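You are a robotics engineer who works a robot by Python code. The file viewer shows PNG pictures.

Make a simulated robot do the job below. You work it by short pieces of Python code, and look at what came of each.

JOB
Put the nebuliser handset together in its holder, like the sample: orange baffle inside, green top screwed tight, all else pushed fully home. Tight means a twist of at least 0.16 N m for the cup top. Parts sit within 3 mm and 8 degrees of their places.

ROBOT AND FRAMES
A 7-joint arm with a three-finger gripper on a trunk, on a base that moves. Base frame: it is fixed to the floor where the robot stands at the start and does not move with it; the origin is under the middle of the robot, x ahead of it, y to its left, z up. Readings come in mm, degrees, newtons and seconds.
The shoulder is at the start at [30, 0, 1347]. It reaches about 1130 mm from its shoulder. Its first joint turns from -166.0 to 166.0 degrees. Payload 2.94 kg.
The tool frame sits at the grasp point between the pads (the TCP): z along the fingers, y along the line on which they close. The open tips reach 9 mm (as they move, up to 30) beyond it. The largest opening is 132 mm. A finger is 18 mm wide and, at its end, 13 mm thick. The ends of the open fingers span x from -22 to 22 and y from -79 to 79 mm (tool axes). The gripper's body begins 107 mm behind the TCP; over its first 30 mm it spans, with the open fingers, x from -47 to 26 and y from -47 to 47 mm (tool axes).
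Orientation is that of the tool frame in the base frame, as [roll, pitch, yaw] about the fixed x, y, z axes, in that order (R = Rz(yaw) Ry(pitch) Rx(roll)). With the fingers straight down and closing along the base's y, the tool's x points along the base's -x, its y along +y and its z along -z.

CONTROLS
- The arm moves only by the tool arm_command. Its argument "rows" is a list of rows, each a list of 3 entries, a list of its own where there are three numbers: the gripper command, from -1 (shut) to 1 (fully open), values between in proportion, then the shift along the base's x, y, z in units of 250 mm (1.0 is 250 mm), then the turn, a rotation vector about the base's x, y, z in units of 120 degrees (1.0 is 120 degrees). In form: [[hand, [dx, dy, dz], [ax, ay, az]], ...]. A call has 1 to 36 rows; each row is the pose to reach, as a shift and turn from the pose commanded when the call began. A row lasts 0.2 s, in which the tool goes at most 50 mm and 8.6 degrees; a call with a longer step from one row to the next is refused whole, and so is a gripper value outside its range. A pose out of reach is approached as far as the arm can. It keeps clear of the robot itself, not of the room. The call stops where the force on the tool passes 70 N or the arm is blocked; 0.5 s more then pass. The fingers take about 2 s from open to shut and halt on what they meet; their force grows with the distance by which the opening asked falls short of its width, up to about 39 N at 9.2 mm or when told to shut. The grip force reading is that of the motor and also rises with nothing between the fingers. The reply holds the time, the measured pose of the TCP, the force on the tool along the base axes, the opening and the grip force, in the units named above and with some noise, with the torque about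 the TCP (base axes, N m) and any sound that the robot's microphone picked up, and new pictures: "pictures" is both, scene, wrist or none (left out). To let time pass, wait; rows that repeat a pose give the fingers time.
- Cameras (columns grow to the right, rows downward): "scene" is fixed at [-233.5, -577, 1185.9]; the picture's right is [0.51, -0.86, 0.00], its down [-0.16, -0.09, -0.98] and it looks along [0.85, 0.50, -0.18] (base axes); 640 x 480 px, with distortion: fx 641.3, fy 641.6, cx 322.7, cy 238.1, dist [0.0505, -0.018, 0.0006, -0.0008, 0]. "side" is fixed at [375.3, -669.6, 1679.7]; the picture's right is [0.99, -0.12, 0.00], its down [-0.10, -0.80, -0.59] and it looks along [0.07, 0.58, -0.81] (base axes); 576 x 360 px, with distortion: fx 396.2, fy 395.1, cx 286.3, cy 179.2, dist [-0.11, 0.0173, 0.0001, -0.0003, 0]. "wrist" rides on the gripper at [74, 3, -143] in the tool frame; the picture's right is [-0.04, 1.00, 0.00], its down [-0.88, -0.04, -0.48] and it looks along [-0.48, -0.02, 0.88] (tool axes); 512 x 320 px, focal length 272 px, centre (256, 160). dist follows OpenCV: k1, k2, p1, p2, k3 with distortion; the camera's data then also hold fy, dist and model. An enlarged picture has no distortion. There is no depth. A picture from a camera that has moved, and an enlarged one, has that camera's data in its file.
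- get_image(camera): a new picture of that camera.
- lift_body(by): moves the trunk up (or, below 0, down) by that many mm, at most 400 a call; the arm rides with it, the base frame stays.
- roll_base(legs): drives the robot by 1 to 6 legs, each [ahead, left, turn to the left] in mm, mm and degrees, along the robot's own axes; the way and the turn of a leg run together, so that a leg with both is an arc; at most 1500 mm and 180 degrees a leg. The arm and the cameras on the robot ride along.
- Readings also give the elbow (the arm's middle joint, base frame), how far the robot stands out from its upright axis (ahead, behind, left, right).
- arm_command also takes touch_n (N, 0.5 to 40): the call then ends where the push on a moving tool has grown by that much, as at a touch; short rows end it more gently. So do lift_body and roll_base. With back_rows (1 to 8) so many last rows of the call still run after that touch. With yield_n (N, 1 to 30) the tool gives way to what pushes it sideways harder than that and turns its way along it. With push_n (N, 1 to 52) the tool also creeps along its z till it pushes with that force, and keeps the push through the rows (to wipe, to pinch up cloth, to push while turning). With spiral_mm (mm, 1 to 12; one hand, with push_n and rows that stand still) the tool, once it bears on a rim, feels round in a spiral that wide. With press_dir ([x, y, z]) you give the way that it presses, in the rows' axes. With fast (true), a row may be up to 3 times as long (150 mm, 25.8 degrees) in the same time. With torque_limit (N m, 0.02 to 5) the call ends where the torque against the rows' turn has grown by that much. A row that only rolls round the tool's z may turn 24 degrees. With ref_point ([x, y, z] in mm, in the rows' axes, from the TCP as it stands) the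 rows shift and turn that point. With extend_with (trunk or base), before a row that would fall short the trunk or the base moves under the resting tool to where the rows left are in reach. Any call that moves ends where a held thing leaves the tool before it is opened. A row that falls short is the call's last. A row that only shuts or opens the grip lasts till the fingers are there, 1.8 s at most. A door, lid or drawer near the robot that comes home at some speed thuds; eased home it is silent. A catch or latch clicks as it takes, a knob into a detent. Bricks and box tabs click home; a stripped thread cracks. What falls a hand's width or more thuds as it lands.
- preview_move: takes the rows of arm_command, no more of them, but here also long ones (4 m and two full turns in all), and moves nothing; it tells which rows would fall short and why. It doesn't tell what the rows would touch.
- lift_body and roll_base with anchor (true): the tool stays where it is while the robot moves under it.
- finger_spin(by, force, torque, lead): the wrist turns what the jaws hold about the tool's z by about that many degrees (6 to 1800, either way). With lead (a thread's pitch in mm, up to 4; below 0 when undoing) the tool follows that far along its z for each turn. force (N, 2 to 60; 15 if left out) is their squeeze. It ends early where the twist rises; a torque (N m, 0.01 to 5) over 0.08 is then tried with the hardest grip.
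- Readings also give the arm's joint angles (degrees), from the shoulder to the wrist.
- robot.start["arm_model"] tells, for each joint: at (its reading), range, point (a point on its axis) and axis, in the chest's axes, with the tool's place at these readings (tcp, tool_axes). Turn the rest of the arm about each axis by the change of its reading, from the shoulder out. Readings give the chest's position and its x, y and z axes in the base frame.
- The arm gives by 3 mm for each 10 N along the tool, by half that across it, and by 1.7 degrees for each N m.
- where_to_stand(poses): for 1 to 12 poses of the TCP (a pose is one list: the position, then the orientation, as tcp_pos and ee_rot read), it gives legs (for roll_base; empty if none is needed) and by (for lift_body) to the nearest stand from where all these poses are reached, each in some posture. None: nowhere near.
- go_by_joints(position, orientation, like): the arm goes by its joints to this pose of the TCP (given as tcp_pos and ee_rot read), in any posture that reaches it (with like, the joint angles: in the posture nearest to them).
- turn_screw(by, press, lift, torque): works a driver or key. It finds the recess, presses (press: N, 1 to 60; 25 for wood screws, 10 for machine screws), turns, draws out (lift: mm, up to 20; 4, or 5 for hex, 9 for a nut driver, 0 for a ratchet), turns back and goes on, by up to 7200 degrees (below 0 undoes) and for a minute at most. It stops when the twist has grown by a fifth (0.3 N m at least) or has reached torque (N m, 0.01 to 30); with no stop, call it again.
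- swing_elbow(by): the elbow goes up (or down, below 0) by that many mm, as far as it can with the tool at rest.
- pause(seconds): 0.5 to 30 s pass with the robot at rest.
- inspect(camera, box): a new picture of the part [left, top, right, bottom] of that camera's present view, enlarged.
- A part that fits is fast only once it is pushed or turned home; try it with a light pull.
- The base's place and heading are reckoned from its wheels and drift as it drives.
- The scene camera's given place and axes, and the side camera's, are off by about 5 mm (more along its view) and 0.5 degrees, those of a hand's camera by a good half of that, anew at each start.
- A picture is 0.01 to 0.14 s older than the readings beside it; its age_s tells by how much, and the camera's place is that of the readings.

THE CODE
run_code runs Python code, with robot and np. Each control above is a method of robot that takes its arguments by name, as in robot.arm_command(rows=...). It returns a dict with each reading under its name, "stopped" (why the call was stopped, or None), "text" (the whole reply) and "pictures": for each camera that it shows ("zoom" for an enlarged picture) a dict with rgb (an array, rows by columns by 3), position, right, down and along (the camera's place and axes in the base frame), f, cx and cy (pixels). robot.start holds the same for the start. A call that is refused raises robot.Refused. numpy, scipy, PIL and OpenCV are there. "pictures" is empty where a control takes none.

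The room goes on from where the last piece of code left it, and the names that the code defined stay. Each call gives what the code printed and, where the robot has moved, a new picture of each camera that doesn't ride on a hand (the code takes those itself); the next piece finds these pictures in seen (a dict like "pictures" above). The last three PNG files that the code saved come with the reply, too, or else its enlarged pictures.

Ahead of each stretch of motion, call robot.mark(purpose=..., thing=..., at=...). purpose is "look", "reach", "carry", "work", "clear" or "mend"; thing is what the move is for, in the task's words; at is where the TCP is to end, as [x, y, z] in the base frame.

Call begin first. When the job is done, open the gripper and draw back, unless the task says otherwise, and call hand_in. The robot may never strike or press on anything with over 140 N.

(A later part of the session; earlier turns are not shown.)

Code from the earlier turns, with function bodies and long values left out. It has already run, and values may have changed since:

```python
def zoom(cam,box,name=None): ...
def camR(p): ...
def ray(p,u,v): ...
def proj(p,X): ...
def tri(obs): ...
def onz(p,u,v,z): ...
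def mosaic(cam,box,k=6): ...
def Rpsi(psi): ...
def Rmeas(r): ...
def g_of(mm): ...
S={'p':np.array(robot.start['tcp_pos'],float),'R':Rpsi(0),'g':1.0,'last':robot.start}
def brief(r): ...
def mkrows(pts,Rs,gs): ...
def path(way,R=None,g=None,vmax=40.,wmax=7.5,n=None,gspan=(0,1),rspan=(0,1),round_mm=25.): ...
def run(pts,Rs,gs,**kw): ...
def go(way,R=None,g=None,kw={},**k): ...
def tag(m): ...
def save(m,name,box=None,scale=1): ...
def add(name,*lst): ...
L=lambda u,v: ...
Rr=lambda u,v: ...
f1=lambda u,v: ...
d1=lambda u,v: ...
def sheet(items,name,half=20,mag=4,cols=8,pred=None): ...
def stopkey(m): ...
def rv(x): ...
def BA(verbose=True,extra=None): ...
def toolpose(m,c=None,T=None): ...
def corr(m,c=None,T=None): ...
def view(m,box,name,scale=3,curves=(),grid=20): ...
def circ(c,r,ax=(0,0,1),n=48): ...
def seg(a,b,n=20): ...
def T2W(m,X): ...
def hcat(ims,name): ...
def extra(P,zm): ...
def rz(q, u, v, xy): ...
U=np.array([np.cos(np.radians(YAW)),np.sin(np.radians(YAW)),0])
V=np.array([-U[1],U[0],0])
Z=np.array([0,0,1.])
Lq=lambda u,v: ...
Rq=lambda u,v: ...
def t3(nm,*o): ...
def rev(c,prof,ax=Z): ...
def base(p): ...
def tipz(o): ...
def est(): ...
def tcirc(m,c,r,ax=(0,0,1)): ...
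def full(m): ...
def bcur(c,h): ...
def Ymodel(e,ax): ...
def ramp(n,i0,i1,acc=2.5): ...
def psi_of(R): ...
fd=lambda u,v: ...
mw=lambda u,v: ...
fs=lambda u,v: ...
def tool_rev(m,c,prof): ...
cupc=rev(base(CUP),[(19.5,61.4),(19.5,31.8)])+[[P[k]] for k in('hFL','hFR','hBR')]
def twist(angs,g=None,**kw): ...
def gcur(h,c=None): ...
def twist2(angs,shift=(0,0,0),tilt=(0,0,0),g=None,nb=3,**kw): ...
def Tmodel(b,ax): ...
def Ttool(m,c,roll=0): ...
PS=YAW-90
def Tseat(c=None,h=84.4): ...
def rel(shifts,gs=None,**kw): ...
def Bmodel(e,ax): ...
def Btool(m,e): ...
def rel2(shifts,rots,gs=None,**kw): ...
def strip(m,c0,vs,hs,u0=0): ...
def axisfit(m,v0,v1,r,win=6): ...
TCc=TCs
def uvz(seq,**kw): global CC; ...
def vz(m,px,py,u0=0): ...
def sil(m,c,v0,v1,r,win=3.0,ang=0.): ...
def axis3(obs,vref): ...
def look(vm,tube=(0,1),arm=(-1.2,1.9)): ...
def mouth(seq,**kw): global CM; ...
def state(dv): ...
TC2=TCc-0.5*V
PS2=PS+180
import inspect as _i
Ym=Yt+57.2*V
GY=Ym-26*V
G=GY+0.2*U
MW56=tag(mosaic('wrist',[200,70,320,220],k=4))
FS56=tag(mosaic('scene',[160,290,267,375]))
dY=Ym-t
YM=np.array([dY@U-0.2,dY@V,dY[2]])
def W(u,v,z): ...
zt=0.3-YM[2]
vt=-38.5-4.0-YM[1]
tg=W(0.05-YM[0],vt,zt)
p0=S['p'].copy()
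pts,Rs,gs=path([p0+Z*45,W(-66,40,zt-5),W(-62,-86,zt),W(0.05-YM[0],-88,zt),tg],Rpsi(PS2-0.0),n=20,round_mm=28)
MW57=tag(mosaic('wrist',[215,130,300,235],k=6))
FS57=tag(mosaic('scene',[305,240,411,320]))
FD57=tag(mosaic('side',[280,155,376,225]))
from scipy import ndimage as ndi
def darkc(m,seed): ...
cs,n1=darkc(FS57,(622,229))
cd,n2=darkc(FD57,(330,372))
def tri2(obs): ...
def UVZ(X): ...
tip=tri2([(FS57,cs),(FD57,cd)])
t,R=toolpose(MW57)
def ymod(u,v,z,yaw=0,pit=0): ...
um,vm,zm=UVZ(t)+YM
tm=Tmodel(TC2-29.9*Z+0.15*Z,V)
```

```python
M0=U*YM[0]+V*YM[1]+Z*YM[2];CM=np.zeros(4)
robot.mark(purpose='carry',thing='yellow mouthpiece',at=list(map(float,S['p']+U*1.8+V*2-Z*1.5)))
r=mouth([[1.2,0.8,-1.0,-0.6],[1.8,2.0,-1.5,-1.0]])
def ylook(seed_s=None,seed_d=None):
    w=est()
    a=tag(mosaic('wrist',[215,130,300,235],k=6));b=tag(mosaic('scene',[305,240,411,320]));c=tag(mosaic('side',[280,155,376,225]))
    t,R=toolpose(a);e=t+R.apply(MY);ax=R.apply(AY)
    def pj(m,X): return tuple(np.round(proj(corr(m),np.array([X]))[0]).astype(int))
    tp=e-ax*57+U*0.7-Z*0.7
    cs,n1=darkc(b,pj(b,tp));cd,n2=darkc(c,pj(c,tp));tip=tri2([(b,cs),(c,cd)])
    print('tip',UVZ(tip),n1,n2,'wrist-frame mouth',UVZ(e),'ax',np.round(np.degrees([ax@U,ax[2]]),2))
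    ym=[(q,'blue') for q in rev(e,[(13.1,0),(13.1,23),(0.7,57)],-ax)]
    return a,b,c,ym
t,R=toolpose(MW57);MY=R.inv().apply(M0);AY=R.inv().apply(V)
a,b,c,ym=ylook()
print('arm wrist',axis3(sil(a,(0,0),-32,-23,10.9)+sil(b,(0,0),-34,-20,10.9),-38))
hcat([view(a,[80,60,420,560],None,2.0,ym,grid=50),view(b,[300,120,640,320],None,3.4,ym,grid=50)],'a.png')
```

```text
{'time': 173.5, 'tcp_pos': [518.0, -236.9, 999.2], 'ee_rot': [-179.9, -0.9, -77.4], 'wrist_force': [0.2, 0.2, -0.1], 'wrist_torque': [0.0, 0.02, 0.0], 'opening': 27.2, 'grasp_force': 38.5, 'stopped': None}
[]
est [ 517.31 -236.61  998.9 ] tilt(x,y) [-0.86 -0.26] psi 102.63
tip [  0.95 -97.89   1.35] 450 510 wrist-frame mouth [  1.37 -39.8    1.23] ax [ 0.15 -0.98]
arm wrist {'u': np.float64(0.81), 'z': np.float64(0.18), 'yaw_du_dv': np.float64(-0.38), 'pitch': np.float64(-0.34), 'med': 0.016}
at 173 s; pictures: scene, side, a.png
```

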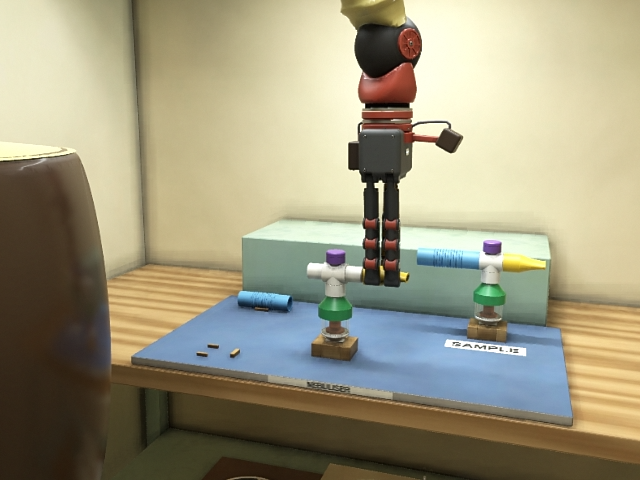

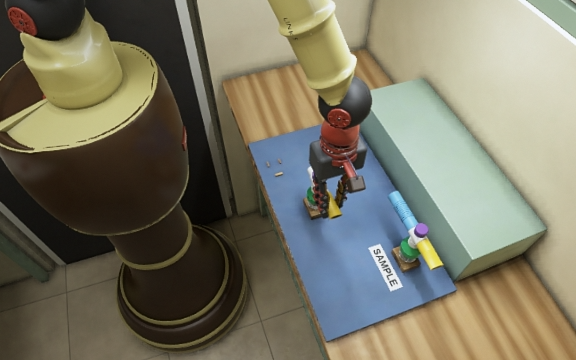

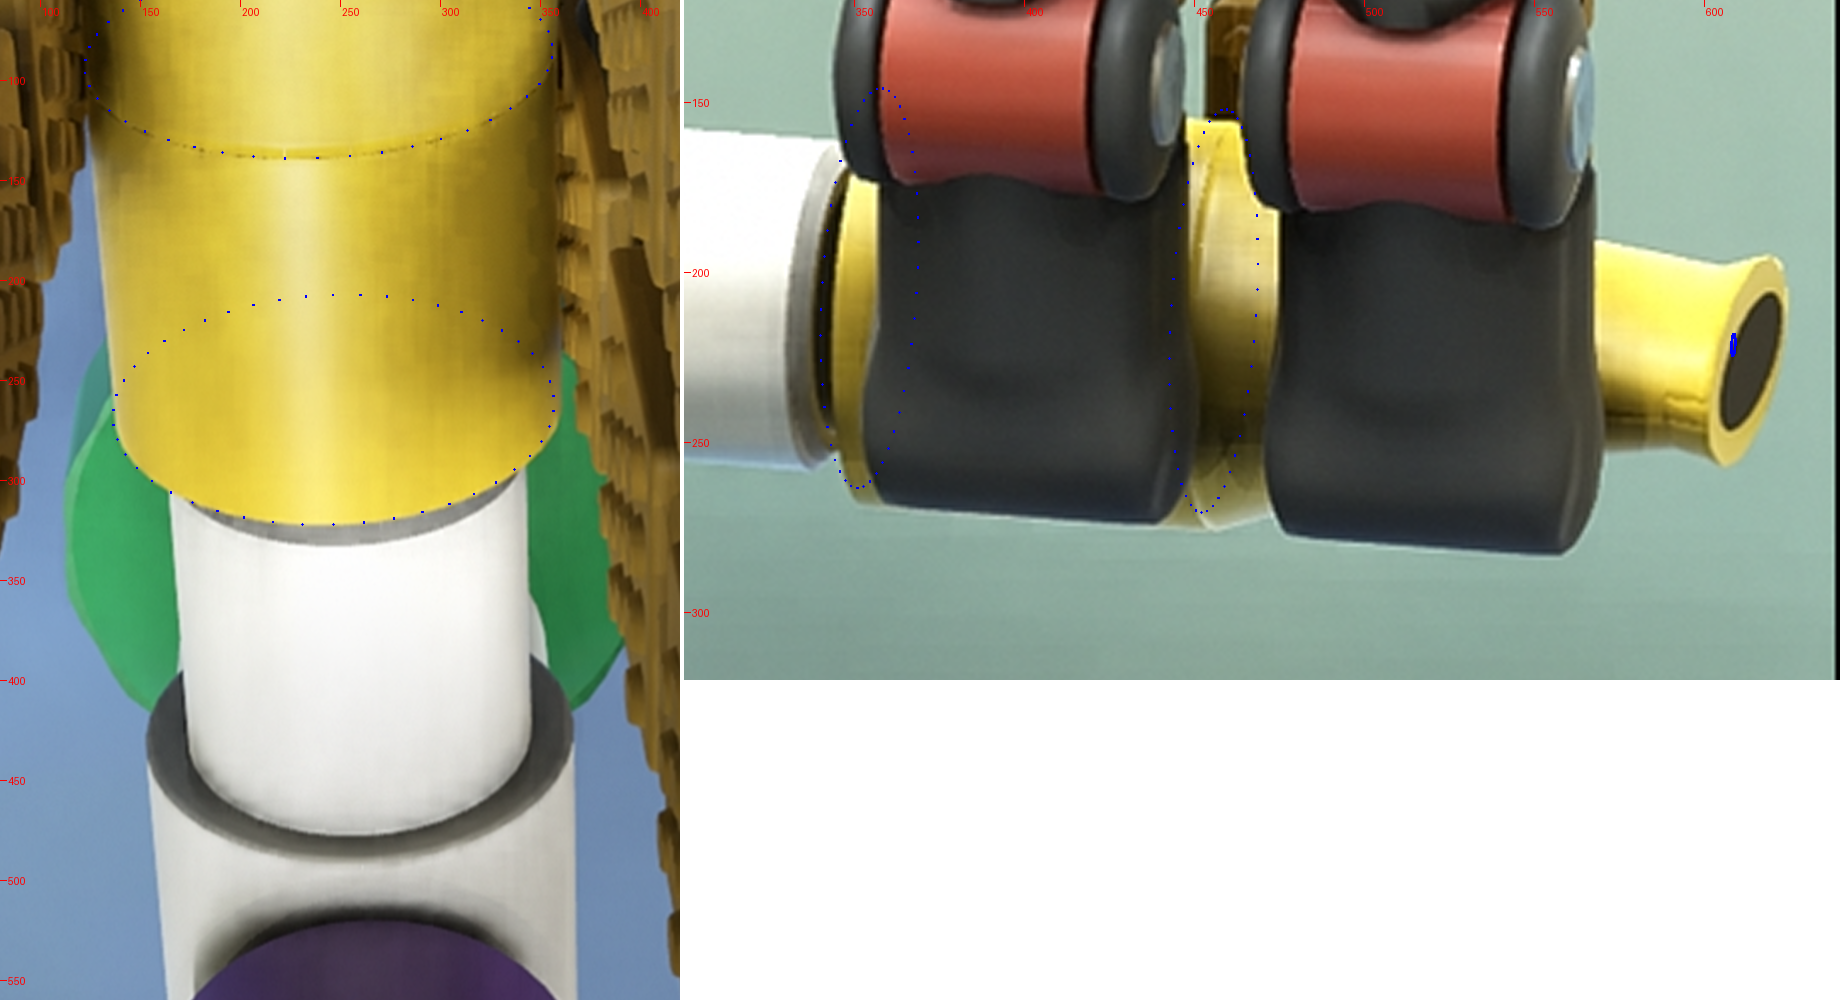

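```python
robot.mark(purpose='work',thing='yellow mouthpiece',at=list(map(float,S['p']+V*24)))
seq=[[1.35,3.2,-1.6,-1.0],[1.3,5,-1.6,-1.0],[1.3,7,-1.6,-1.1],[1.3,10,-1.5,-1.2],[1.3,13,-1.4,-1.4],[1.3,16,-1.3,-1.6],[1.3,19,-1.2,-1.8],[1.3,22,-1.1,-2.0],[1.3,25,-1.0,-2.2],[1.3,27,-0.9,-2.3]]
r=mouth(seq,touch_n=3)
def ystate():
    w=est();b=tag(mosaic('scene',[290,240,400,362]));a=tag(mosaic('wrist',[215,130,300,235],k=6))
    t,R=toolpose(a);e=t+R.apply(MY);ax=R.apply(AY)
    r=S['last'];F=np.array(r['wrist_force']);T=np.array(r['wrist_torque'])
    print('mouth',UVZ(e),'ax',np.round(np.degrees([ax@U,ax[2]]),2),'F uvz',round(F@U,1),round(F@V,1),F[2],'Tu',round(T@U,2))
    ym=[(q,'blue') for q in rev(e,[(13.1,0),(13.1,23),(0.7,57)],-ax)]
    hcat([view(a,[60,60,440,600],None,1.7,ym,grid=50),view(b,full(b),None,1.4,ym+cupc,grid=50)],'a.png');return a,b
a,b=ystate();print(axisfit(b,22,36,10.9))
```

```text
{'time': 175.1, 'tcp_pos': [514.9, -231.0, 998.7], 'ee_rot': [-179.9, -0.9, -77.4], 'wrist_force': [-0.8, -0.4, 2.0], 'wrist_torque': [0.03, 0.01, 0.01], 'opening': 27.2, 'grasp_force': 38.9, 'stopped': "stopped in row 6: the force on the tool changed by as much as was asked; the commanded pose now lies on the row's line, as far along as the tool got"}
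["stopped in row 6: the force on the tool changed by as much as was asked; the commanded pose now lies on the row's line, as far along as the tool got"]
est [ 514.   -229.97  998.74] tilt(x,y) [-0.87 -0.26] psi 102.72
mouth [ -0.46 -32.6    1.08] ax [ 0.07 -0.98] F uvz -0.9 -0.2 2.0 Tu 0.03
(np.float64(-2.38), np.float64(-0.56), np.float64(0.02))
at 175 s; pictures: scene, side, a.png
```

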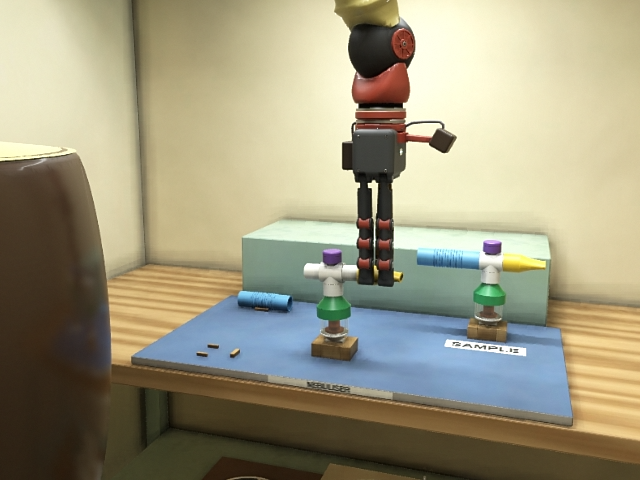

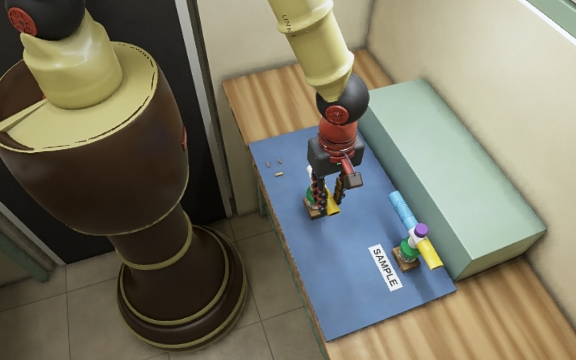

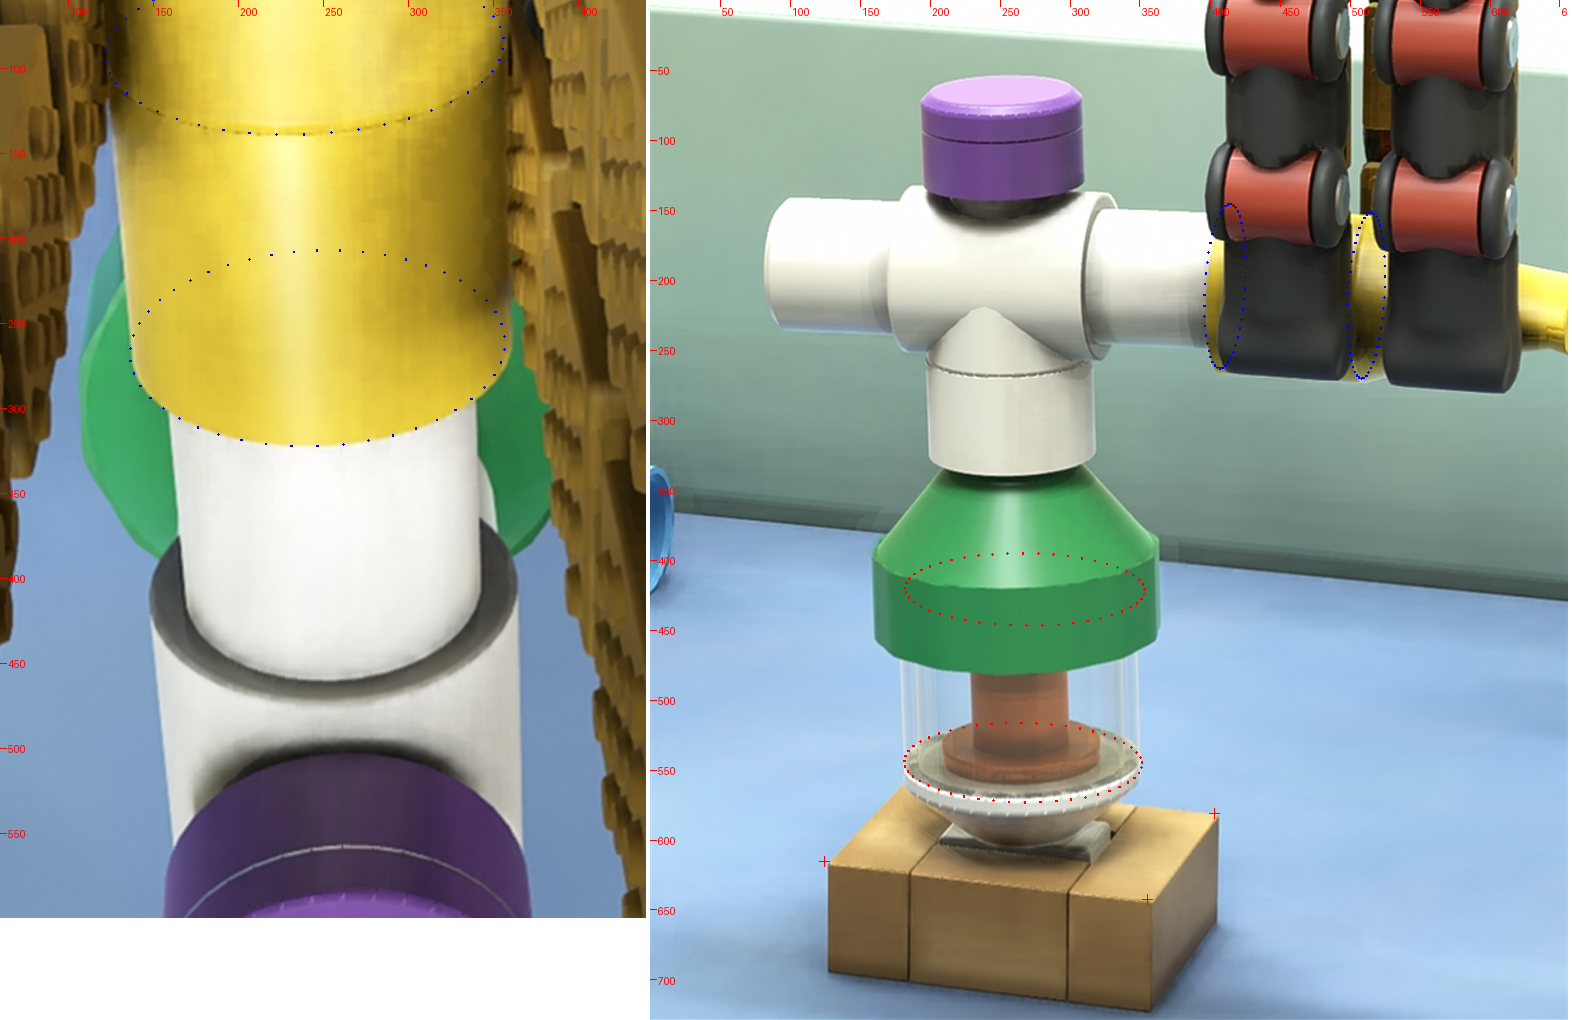

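```python
CM=np.zeros(4)
seq=[[0,1.0,1.0,-1.2],[0,2.5,1.8,-2.4],[0,5,1.9,-3.0],[0,8,1.8,-3.1],[0,11,1.6,-3.1],[0,14,1.4,-3.1],[0,17,1.2,-3.2],[0,20,1.0,-3.2],[0,23,0.9,-3.3],[0,26,0.9,-3.6]]
r=mouth(seq,touch_n=5)
a,b=ystate();print(axisfit(b,27,40,10.9))
```

```text
{'time': 177.6, 'tcp_pos': [510.9, -204.0, 1001.3], 'ee_rot': [-179.8, -4.8, -77.4], 'wrist_force': [1.3, -3.9, 1.0], 'wrist_torque': [-0.1, -0.02, -0.01], 'opening': 27.2, 'grasp_force': 38.6, 'stopped': None}
[]
est [ 509.73 -203.44 1001.15] tilt(x,y) [-4.66 -1.23] psi 102.68
mouth [ 1.22 -7.36  1.68] ax [ 0.12 -4.9 ] F uvz 0.4 -4.1 1.0 Tu -0.1
(np.float64(-7.04), np.float64(-1.67), np.float64(0.05))
at 178 s; pictures: scene, side, a.png
```

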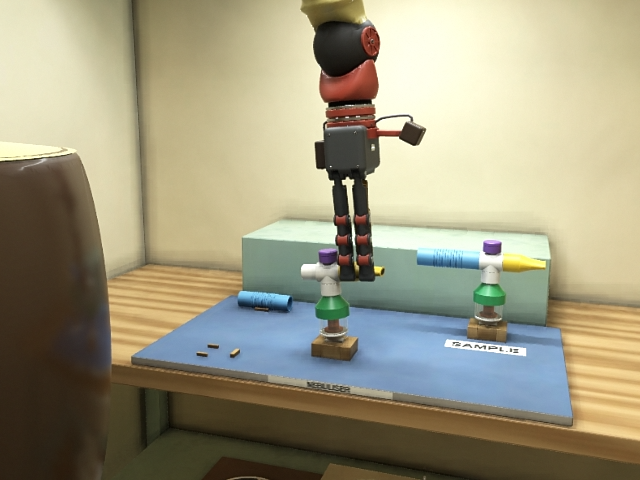

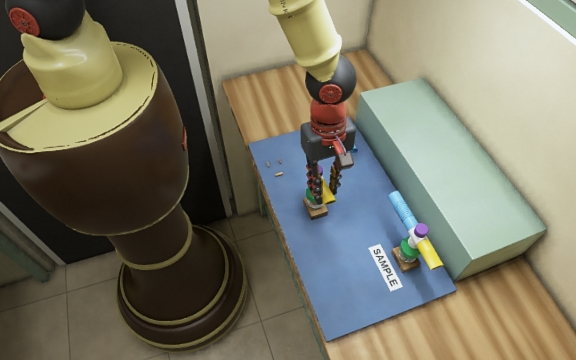

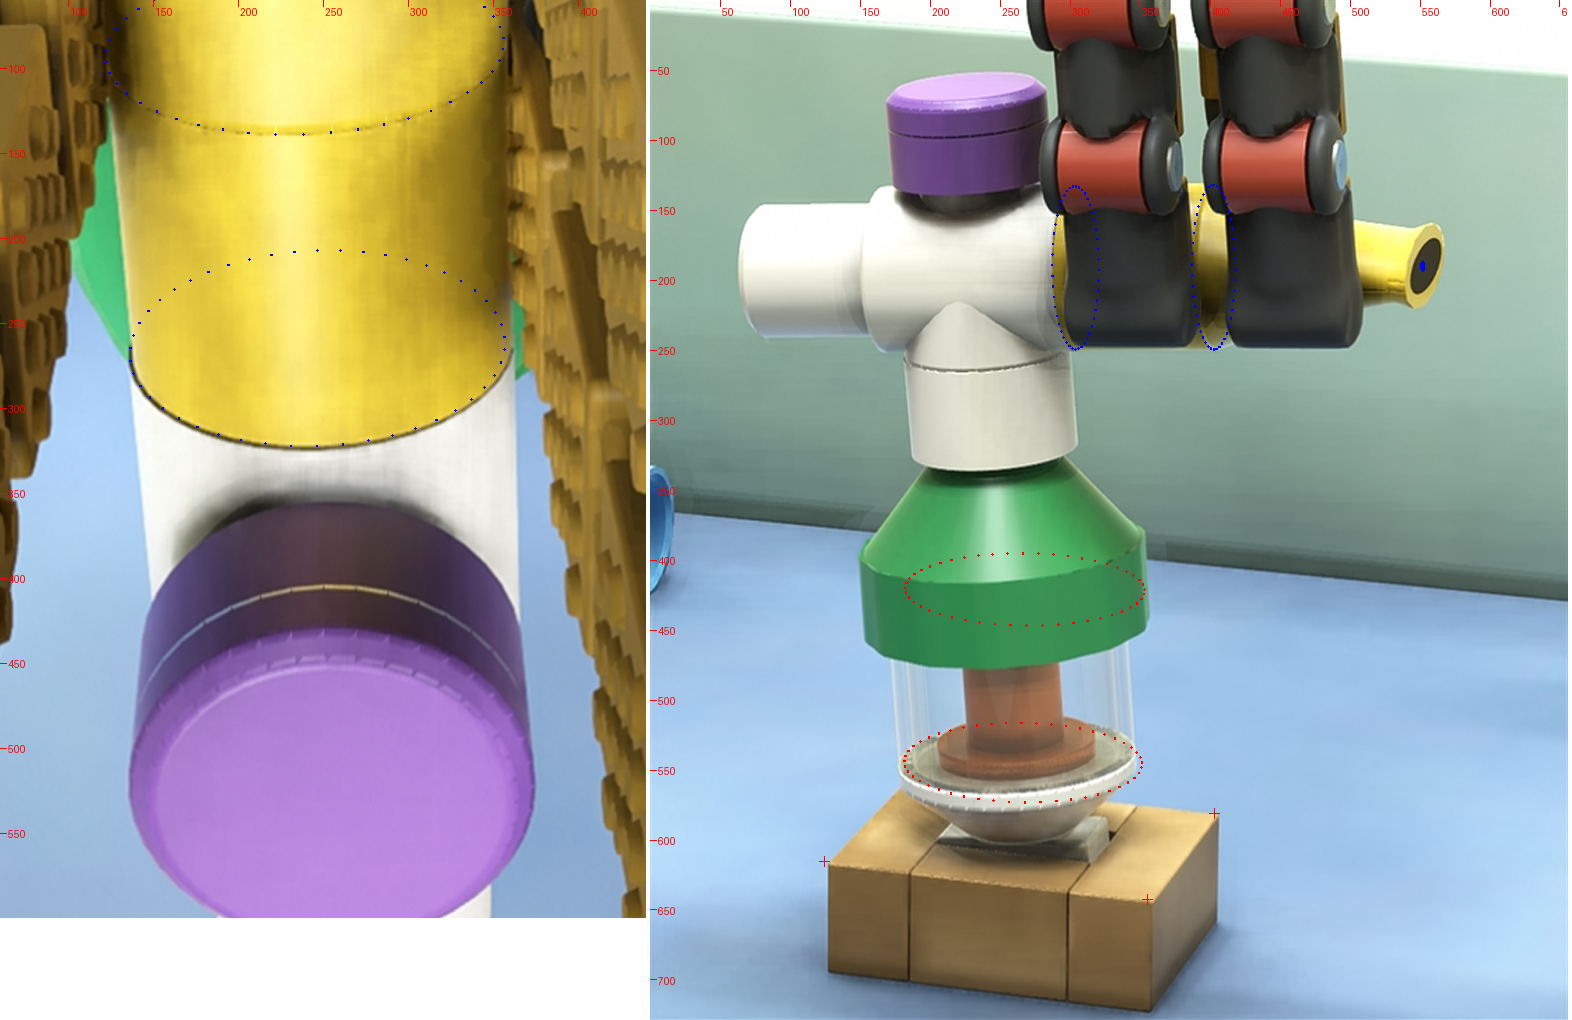

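```python
CM=np.zeros(4)
seq=[[0,1.2,0.2,-1.6],[0,2.6,0.4,-2.8],[0,4,0.5,-3.5],[0,5.5,0.5,-4.0],[0,7,0.5,-4.4],[0,8.2,0.5,-4.7],[0,8.2,0.5,-4.7],[0,8.2,0.5,-4.7]]
r=mouth(seq,touch_n=16)
print(r['text'])
a,b=ystate();print(axisfit(b,32,45,10.9))
```

```text
{'time': 179.4, 'tcp_pos': [509.6, -195.5, 1004.6], 'ee_rot': [-179.9, -10.1, -77.1], 'wrist_force': [2.0, -9.6, 2.0], 'wrist_torque': [-0.33, -0.03, 0.01], 'opening': 26.9, 'grasp_force': 39.1, 'stopped': None}
['mean force: [1.69, -10.12, 2.83]']
time: 179.4
tcp_pos: [509.6, -195.5, 1004.6]
ee_rot: [-179.9, -10.1, -77.1]
wrist_force: [2.0, -9.6, 2.0]
mean force: [1.69, -10.12, 2.83]
wrist_torque: [-0.33, -0.03, 0.01]
opening: 26.9
grasp_force: 39.1
joint angles: [17.7, 16.0, 45.7, 93.9, -25.3, 20.6, -97.1]
elbow: [294.4, -84.7, 1629.5]
joints allow a turn about the tool's z of: [280.0, -80.0]
trunk travel left (down, up): [-411.0, 129.0]
robot x, y, heading: [2.2, -3.4, 0.1]
stands out: [556.0, 270.0, 270.0, 270.0]
chest position: [6.1, -4.2, 1346.3]
chest axes: [[1.0, -0.0001, -0.0044], [0.0002, 1.0, 0.002], [0.0044, -0.002, 1.0]]
est [ 509.14 -195.71 1004.86] tilt(x,y) [-9.75 -2.38] psi 102.96
mouth [ 2.2  -1.99  3.16] ax [ -0.15 -10.11] F uvz -0.1 -9.8 2.0 Tu -0.33
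(np.float64(-11.46), np.float64(-3.31), np.float64(0.07))
at 179 s; pictures: scene, side, a.png
```

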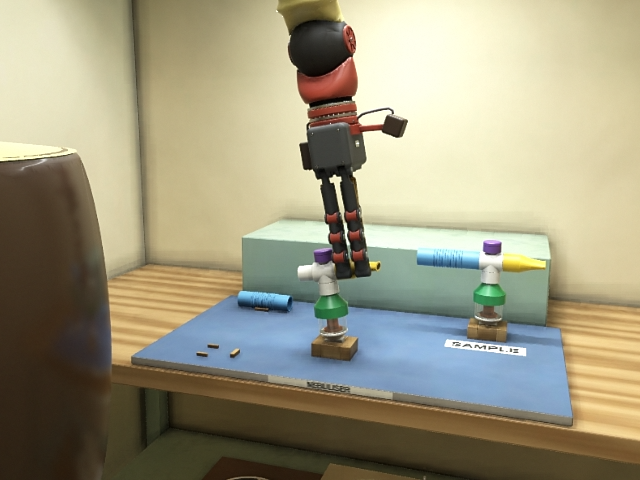

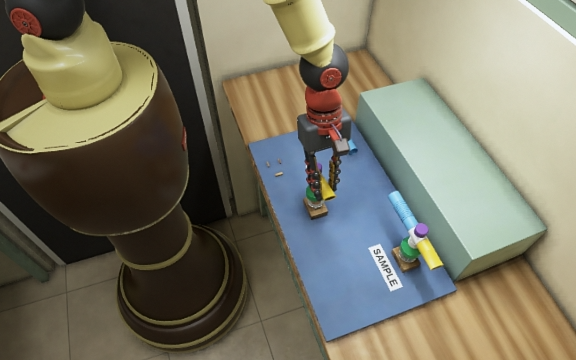

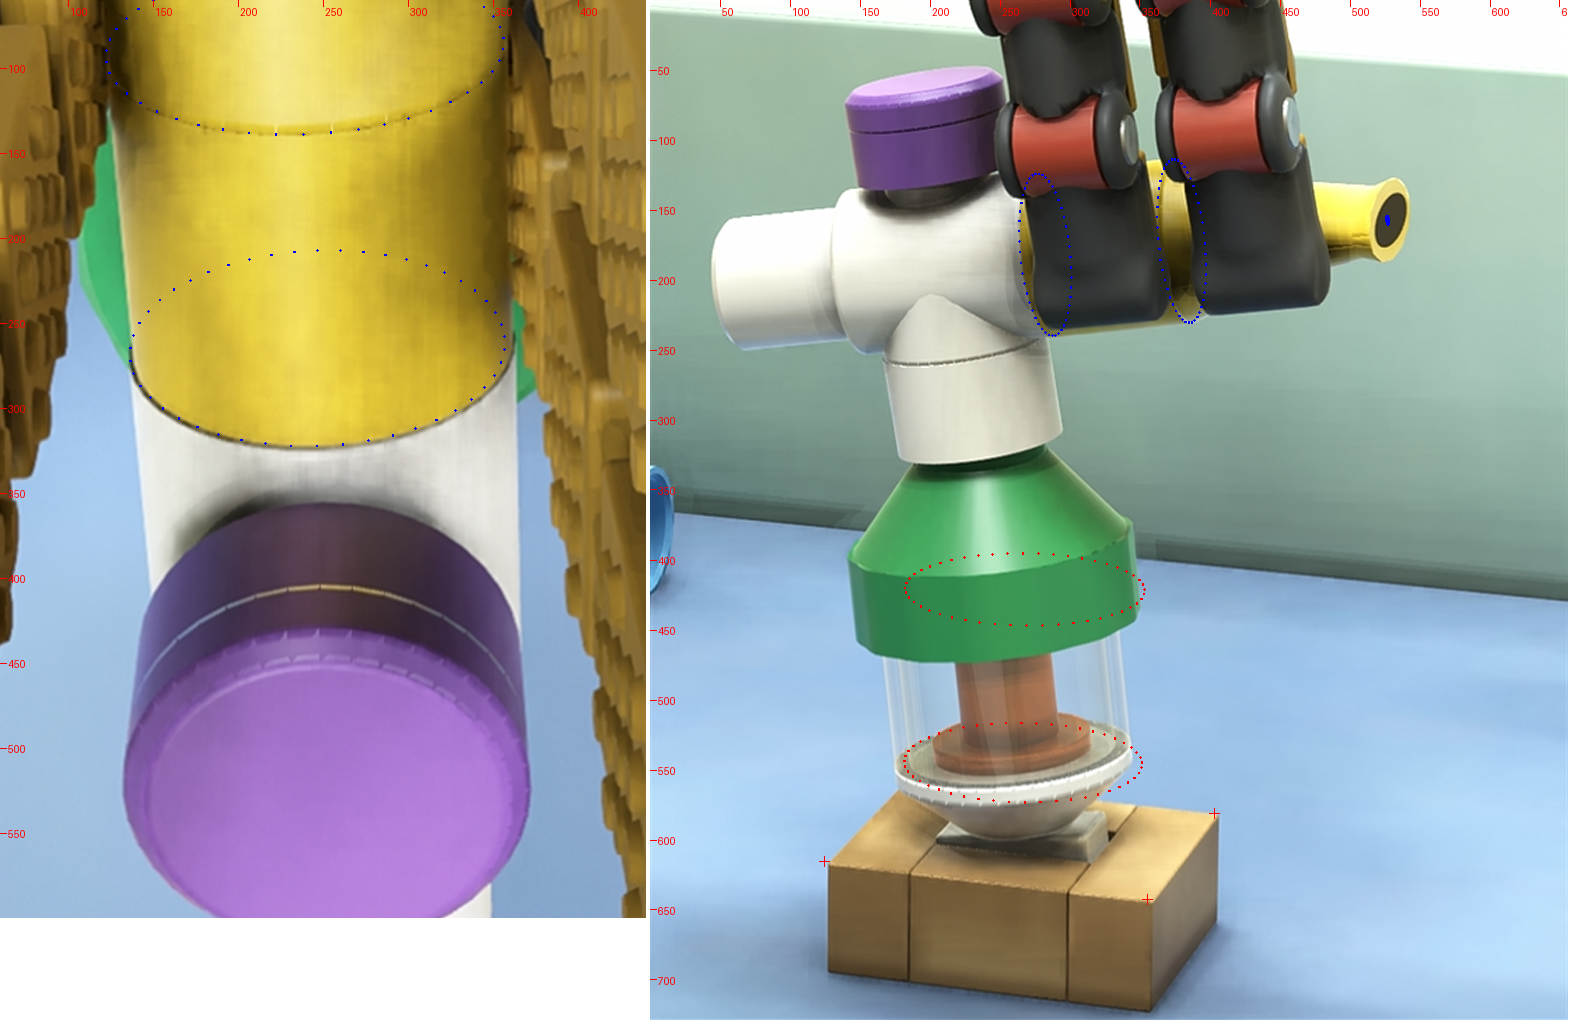

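```python
CM=np.zeros(4)
seq=[[0,1.5,-0.1,-1.0],[0,3,-0.3,-1.8],[0,4.5,-0.6,-2.3],[0,6,-0.9,-2.7],[0,7.5,-1.2,-3.0],[0,7.5,-1.2,-3.0],[0,7.5,-1.2,-3.0]]
r=mouth(seq,touch_n=13)
a,b=ystate();print(axisfit(b,35,48,10.9))
```

```text
{'time': 181.0, 'tcp_pos': [509.4, -189.2, 1007.9], 'ee_rot': [-179.8, -13.6, -77.2], 'wrist_force': [2.7, -17.6, 7.6], 'wrist_torque': [-0.57, -0.03, 0.03], 'opening': 26.9, 'grasp_force': 38.8, 'stopped': None}
['mean force: [3.8, -19.36, 6.84]']
est [ 508.45 -189.27 1007.52] tilt(x,y) [-13.12  -3.19] psi 102.86
mouth [3.01 2.78 4.44] ax [ -0.02 -13.58] F uvz -1.2 -17.8 7.6 Tu -0.56
(np.float64(-16.37), np.float64(-4.35), np.float64(0.12))
at 181 s; pictures: scene, side, a.png
```

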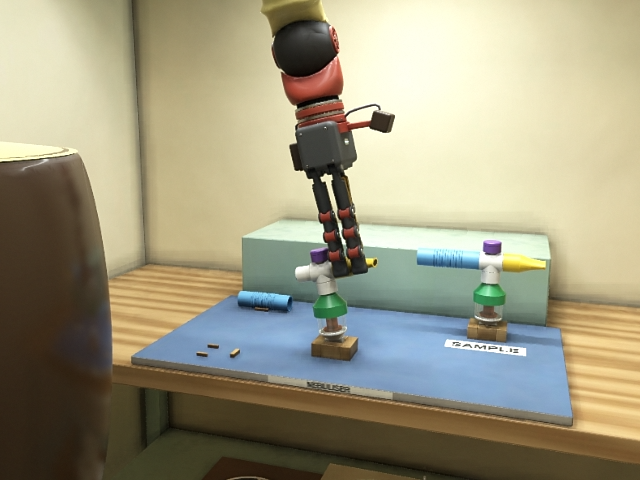

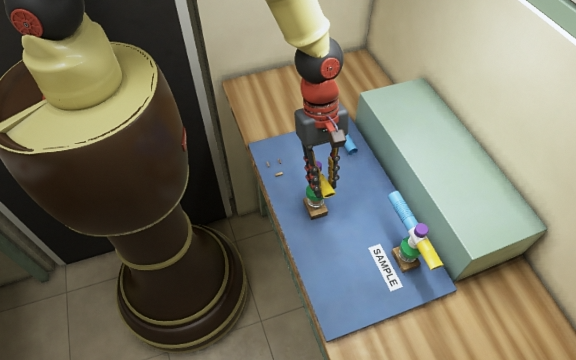

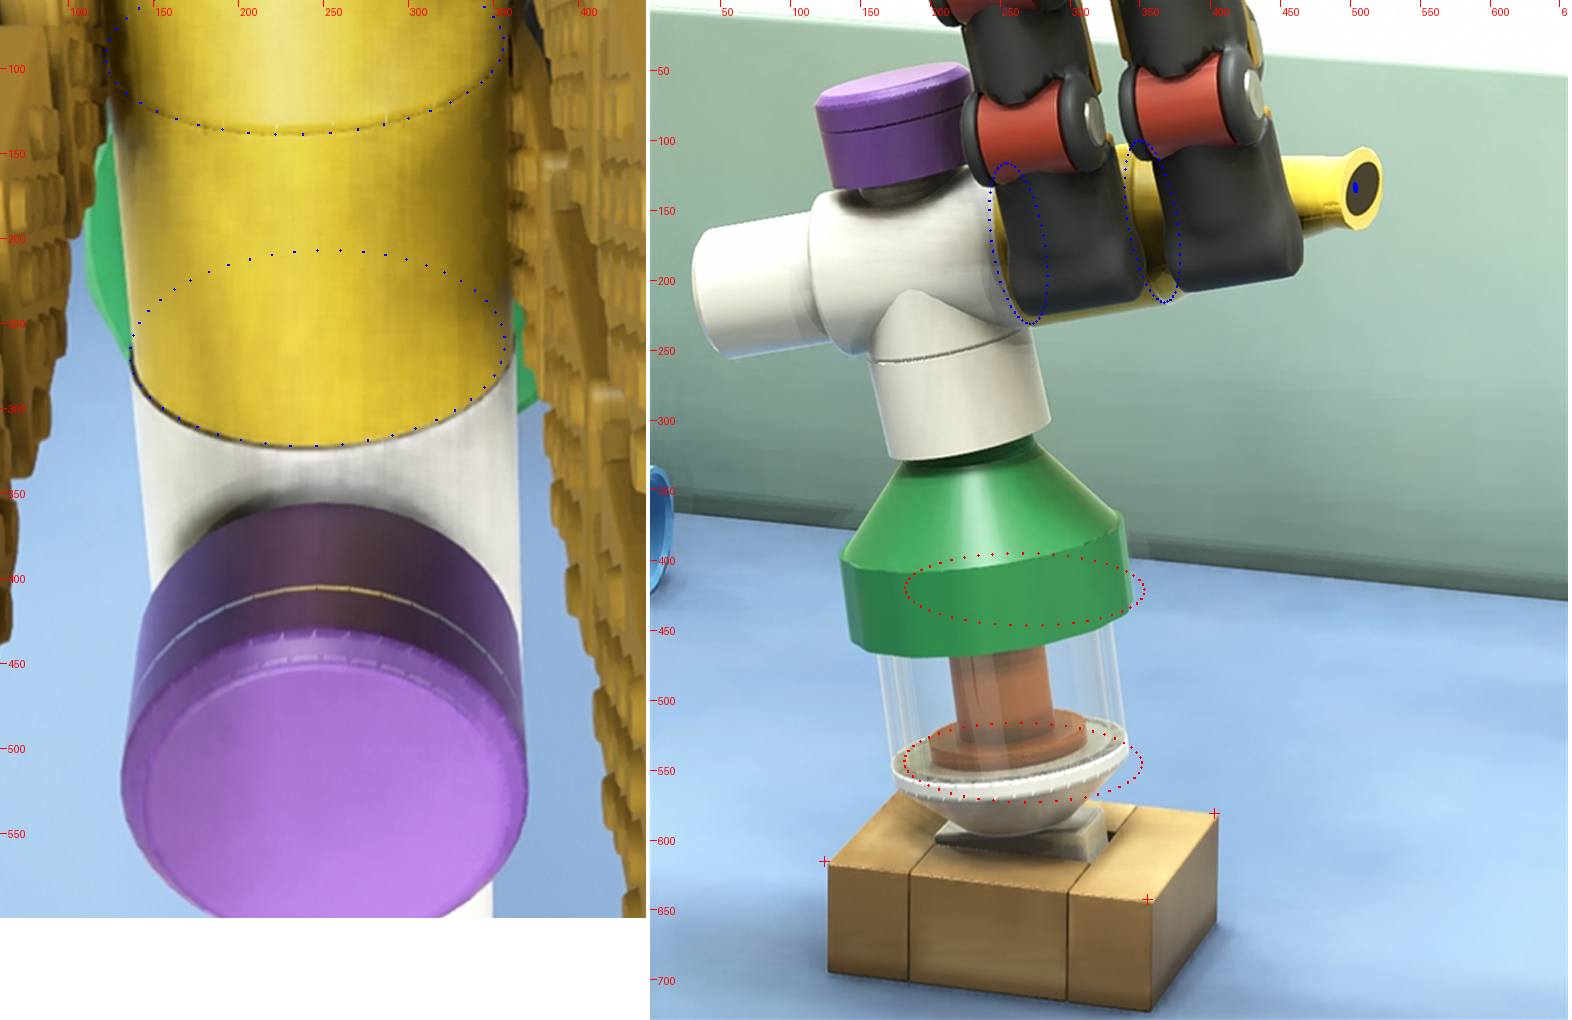

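```python
for nm in ('MW14','MW15','MW16','MW17'): print(nm,round(psi_of(globals()[nm]['Rt']),1),globals()[nm]['tcp'],globals()[nm]['opening'])
def tcpd(c): return U*c[0]+V*c[1]+Z*c[2]-rv(U*c[3]).apply(M0)+M0
P0c=np.array([514.45,-230.5,998.1])
S['p']=P0c+tcpd([0,26,.9,-3.6])+tcpd([0,8.2,.5,-4.7])+tcpd([0,7.5,-1.2,-3.0]);S['R']=rv(U*-12.3)*Rpsi(PS2)
print('cmd',S['p'],'mouth cmd',UVZ(S['p']+rv(U*-12.3).apply(M0)))
u0=UVZ(S['p']+rv(U*-12.3).apply(M0))[0]
def mposes(seq):
    return [W(c[0],c[1],c[2])-rv(U*c[3]).apply(M0) for c in seq],[rv(U*c[3])*Rpsi(PS2) for c in seq]
seq=[[u0,3,1.6,-11.0],[u0,-1,1.8,-9.0],[u0,-4.5,1.6,-6.5],[u0,-8,1.3,-4.3],[u0,-12,1.0,-2.7],[u0,-17,0.5,-0.4],[u0,-21,0.3,1.6],[u0,-25,0.2,3.0],[u0,-28.5,0.0,3.6],[u0,-28.5,0.0,3.6],[u0,-28.5,0.0,3.6]]
pts,Rs=mposes(seq)
robot.mark(purpose='work',thing='yellow mouthpiece',at=list(map(float,pts[-1])))
r=run(pts,Rs,[S['g']]*len(pts));CMD=(S['p'].copy(),S['R'])
print([l for l in r['text'].split('\n') if l.startswith(('heard','mean'))])
a,b=ystate();print(axisfit(b,14,26,10.9))
```

```text
MW14 12.2 [ 560.2 -381.7  954. ] 46.4
MW15 12.6 [ 561.  -381.8  910.6] 25.5
MW16 -77.5 [ 501.4 -171.1 1018. ] 25.5
MW17 -77.5 [ 502.1 -171.2 1008.3] 25.5
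cmd [ 504.4  -185.44 1003.56] mouth cmd [-0.08  8.07  1.02]
{'time': 183.3, 'tcp_pos': [516.0, -227.0, 994.7], 'ee_rot': [-179.7, 3.2, -77.3], 'wrist_force': [-0.8, 0.9, -0.1], 'wrist_torque': [-0.01, -0.03, -0.02], 'opening': 26.9, 'grasp_force': 38.9, 'stopped': None}
['mean force: [-0.27, -0.1, 0.46]']
est [ 514.67 -226.5   995.14] tilt(x,y) [3.15 0.42] psi 102.69
mouth [  0.98 -27.88  -0.59] ax [0.07 3.09] F uvz -0.6 1.1 -0.1 Tu -0.02
(np.float64(2.59), np.float64(2.03), np.float64(0.03))
at 183 s; pictures: scene, side, a.png
```

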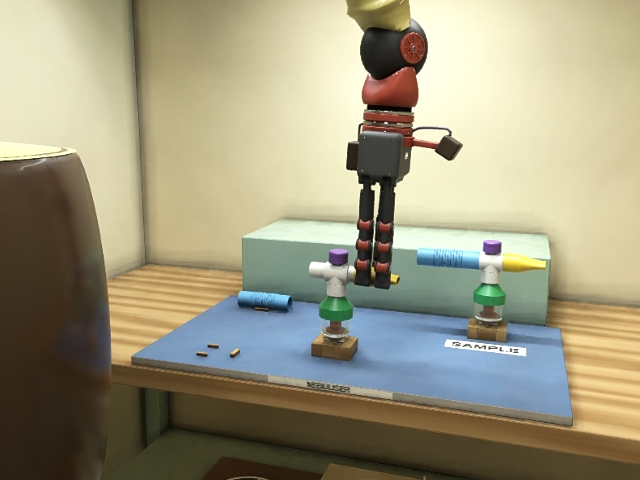

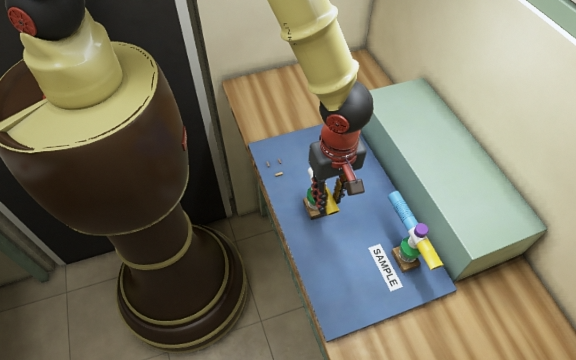

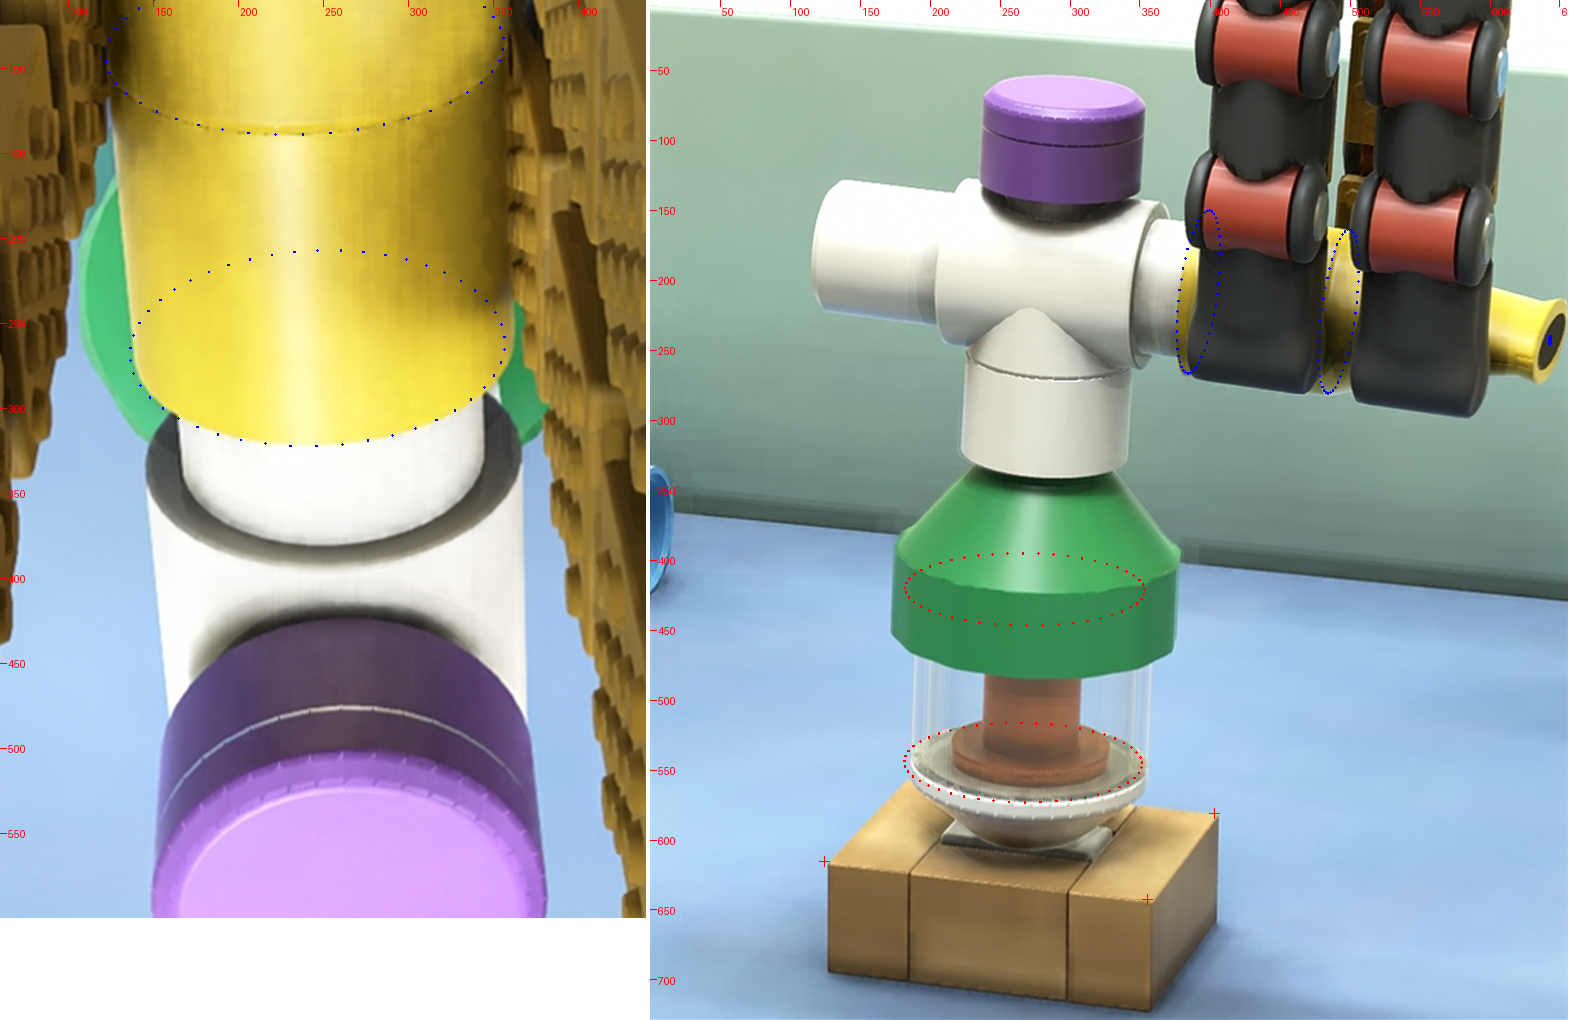

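```python
S['p'],S['R']=CMD[0].copy(),CMD[1]
p1,R1=mposes([[u0,-32,-0.2,3.2],[u0,-37,-0.4,3.0],[u0,-43,-0.5,2.6],[u0,-49,0.5,1.5]])
M1=U*-YM[0]+V*-YM[1]+Z*YM[2]
Rend=rv(U*0.8)*Rpsi(PS)
tg=W(-0.2,41.5,0.3)-rv(U*0.8).apply(M1)
Sp=S['p'].copy();S['p']=p1[-1].copy()
way=[W(0,-82,50),W(0,-55,76),W(0,55,76),W(0,86,48),W(0,86,22),tg]
# even pace along a rounded path
ptsd,_,_=path(way,n=36,round_mm=22);ptsd=np.array([S['p']]+ptsd);sd=np.r_[0,np.cumsum(np.linalg.norm(np.diff(ptsd,axis=0),axis=1))]
n=28;fr=ramp(n,0,n,acc=3)
p2=[np.array([np.interp(f*sd[-1],sd,ptsd[:,k]) for k in range(3)]) for f in fr]
fa=ramp(n,0,24,acc=2.5)
R2=[rv(U*(1.5+(0.8-1.5)*f))*Rpsi(PS2-180*f) for f in fa]
S['p']=Sp
pts=p1+p2;Rs=R1+R2
print([(round((p-TCc)@V),round(p[2]-TCc[2]),round(psi_of(R))) for p,R in zip(pts,Rs)])
print(max(np.degrees((Rs[i+1]*Rs[i].inv()).magnitude()) for i in range(len(Rs)-1)))
pv=robot.preview_move(rows=mkrows(pts,Rs,[S['g']]*len(pts)));print(pv['text'])
```

```text
[(-61, 20, 103), (-66, 20, 103), (-71, 20, 103), (-77, 22, 103), (-78, 25, 99), (-79, 31, 93), (-80, 40, 85), (-78, 50, 77), (-73, 58, 69), (-66, 65, 61), (-58, 70, 53), (-50, 74, 45), (-40, 75, 37), (-31, 76, 29), (-21, 76, 21), (-12, 76, 13), (-2, 76, 5), (8, 76, -4), (17, 76, -12), (27, 76, -20), (36, 76, -28), (46, 75, -36), (55, 72, -44), (63, 67, -52), (71, 61, -60), (78, 55, -68), (83, 47, -74), (86, 38, -77), (85, 28, -77), (78, 22, -77), (72, 22, -77), (69, 22, -77)]
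8.035774949739555
every row is in reach
at 183 s; pictures: scene, side
```

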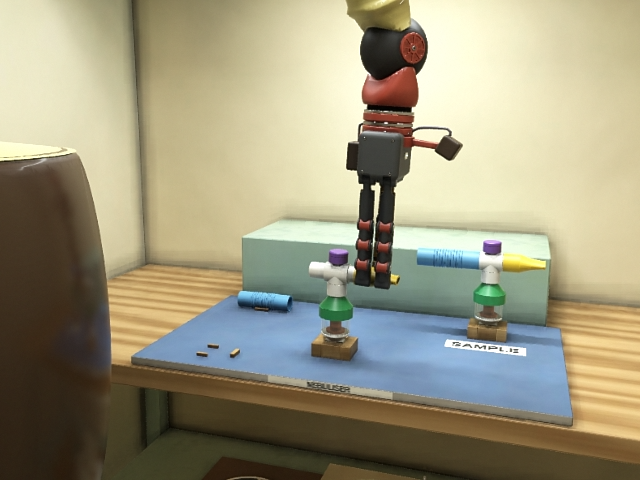

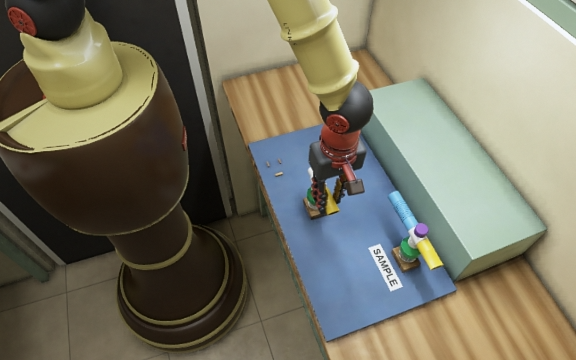

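```python
p1,R1=mposes([[u0,-32,-0.2,3.2],[u0,-37,-0.4,3.0],[u0,-42,-0.5,2.7],[u0,-47,-0.6,2.4],[u0,-51,0.0,1.5]])
robot.mark(purpose='mend',thing='yellow mouthpiece',at=list(map(float,tg)))
r=run(p1,R1,[S['g']]*5,touch_n=6)
b=tag(mosaic('scene',[290,240,396,320]));fit=axisfit(b,20,32,10.9);print(fit)
if r['stopped'] is None and abs(fit[0])<1.6:
    p2[0]=p2[0]-V*1.0
    r=run(p2,R2,[S['g']]*len(p2));CMD=(S['p'].copy(),S['R'])
    w=est()
    MW58=tag(mosaic('wrist',[215,130,300,235],k=6));FS58=tag(mosaic('scene',[255,240,362,320]))
    t,R=toolpose(MW58);e=t+R.apply(MY);ax=R.apply(AY);print('mouth',UVZ(e),np.round(np.degrees([ax@U,ax[2]]),2))
    ym=[(q,'blue') for q in rev(e,[(13.1,0),(13.1,23),(0.7,57)],-ax)]
    print('arm wrist',axis3(sil(MW58,(0,0),22,32,10.9)+sil(FS58,(0,0),-34,-20,10.9)+sil(FS58,(0,0),19,27,10.9),38))
    hcat([view(MW58,[80,60,420,560],None,2.0,ym,grid=50),view(FS58,[60,100,420,320],None,3.2,ym,grid=50)],'a.png')
else: view(b,full(b),'a.png',2)
```

```text
{'time': 184.8, 'tcp_pos': [519.4, -247.4, 995.6], 'ee_rot': [180.0, 1.0, -77.3], 'wrist_force': [0.4, -0.3, -0.3], 'wrist_torque': [-0.04, 0.02, -0.01], 'opening': 26.9, 'grasp_force': 39.2, 'stopped': None}
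(np.float64(0.97), np.float64(0.91), np.float64(0.03))
{'time': 191.4, 'tcp_pos': [489.3, -103.0, 996.6], 'ee_rot': [-180.0, -1.2, 102.8], 'wrist_force': [-0.3, -1.1, 0.3], 'wrist_torque': [-0.04, -0.02, -0.05], 'opening': 26.9, 'grasp_force': 38.9, 'stopped': None}
est [ 488.29 -103.74  996.95] tilt(x,y) [1.17 0.37] psi -77.22
mouth [ 1.56 42.2  -0.87] [-0.01 -1.3 ]
arm wrist {'u': np.float64(-0.15), 'z': np.float64(1.11), 'yaw_du_dv': np.float64(-0.71), 'pitch': np.float64(0.86), 'med': 0.016}
at 191 s; pictures: scene, side, a.png
```

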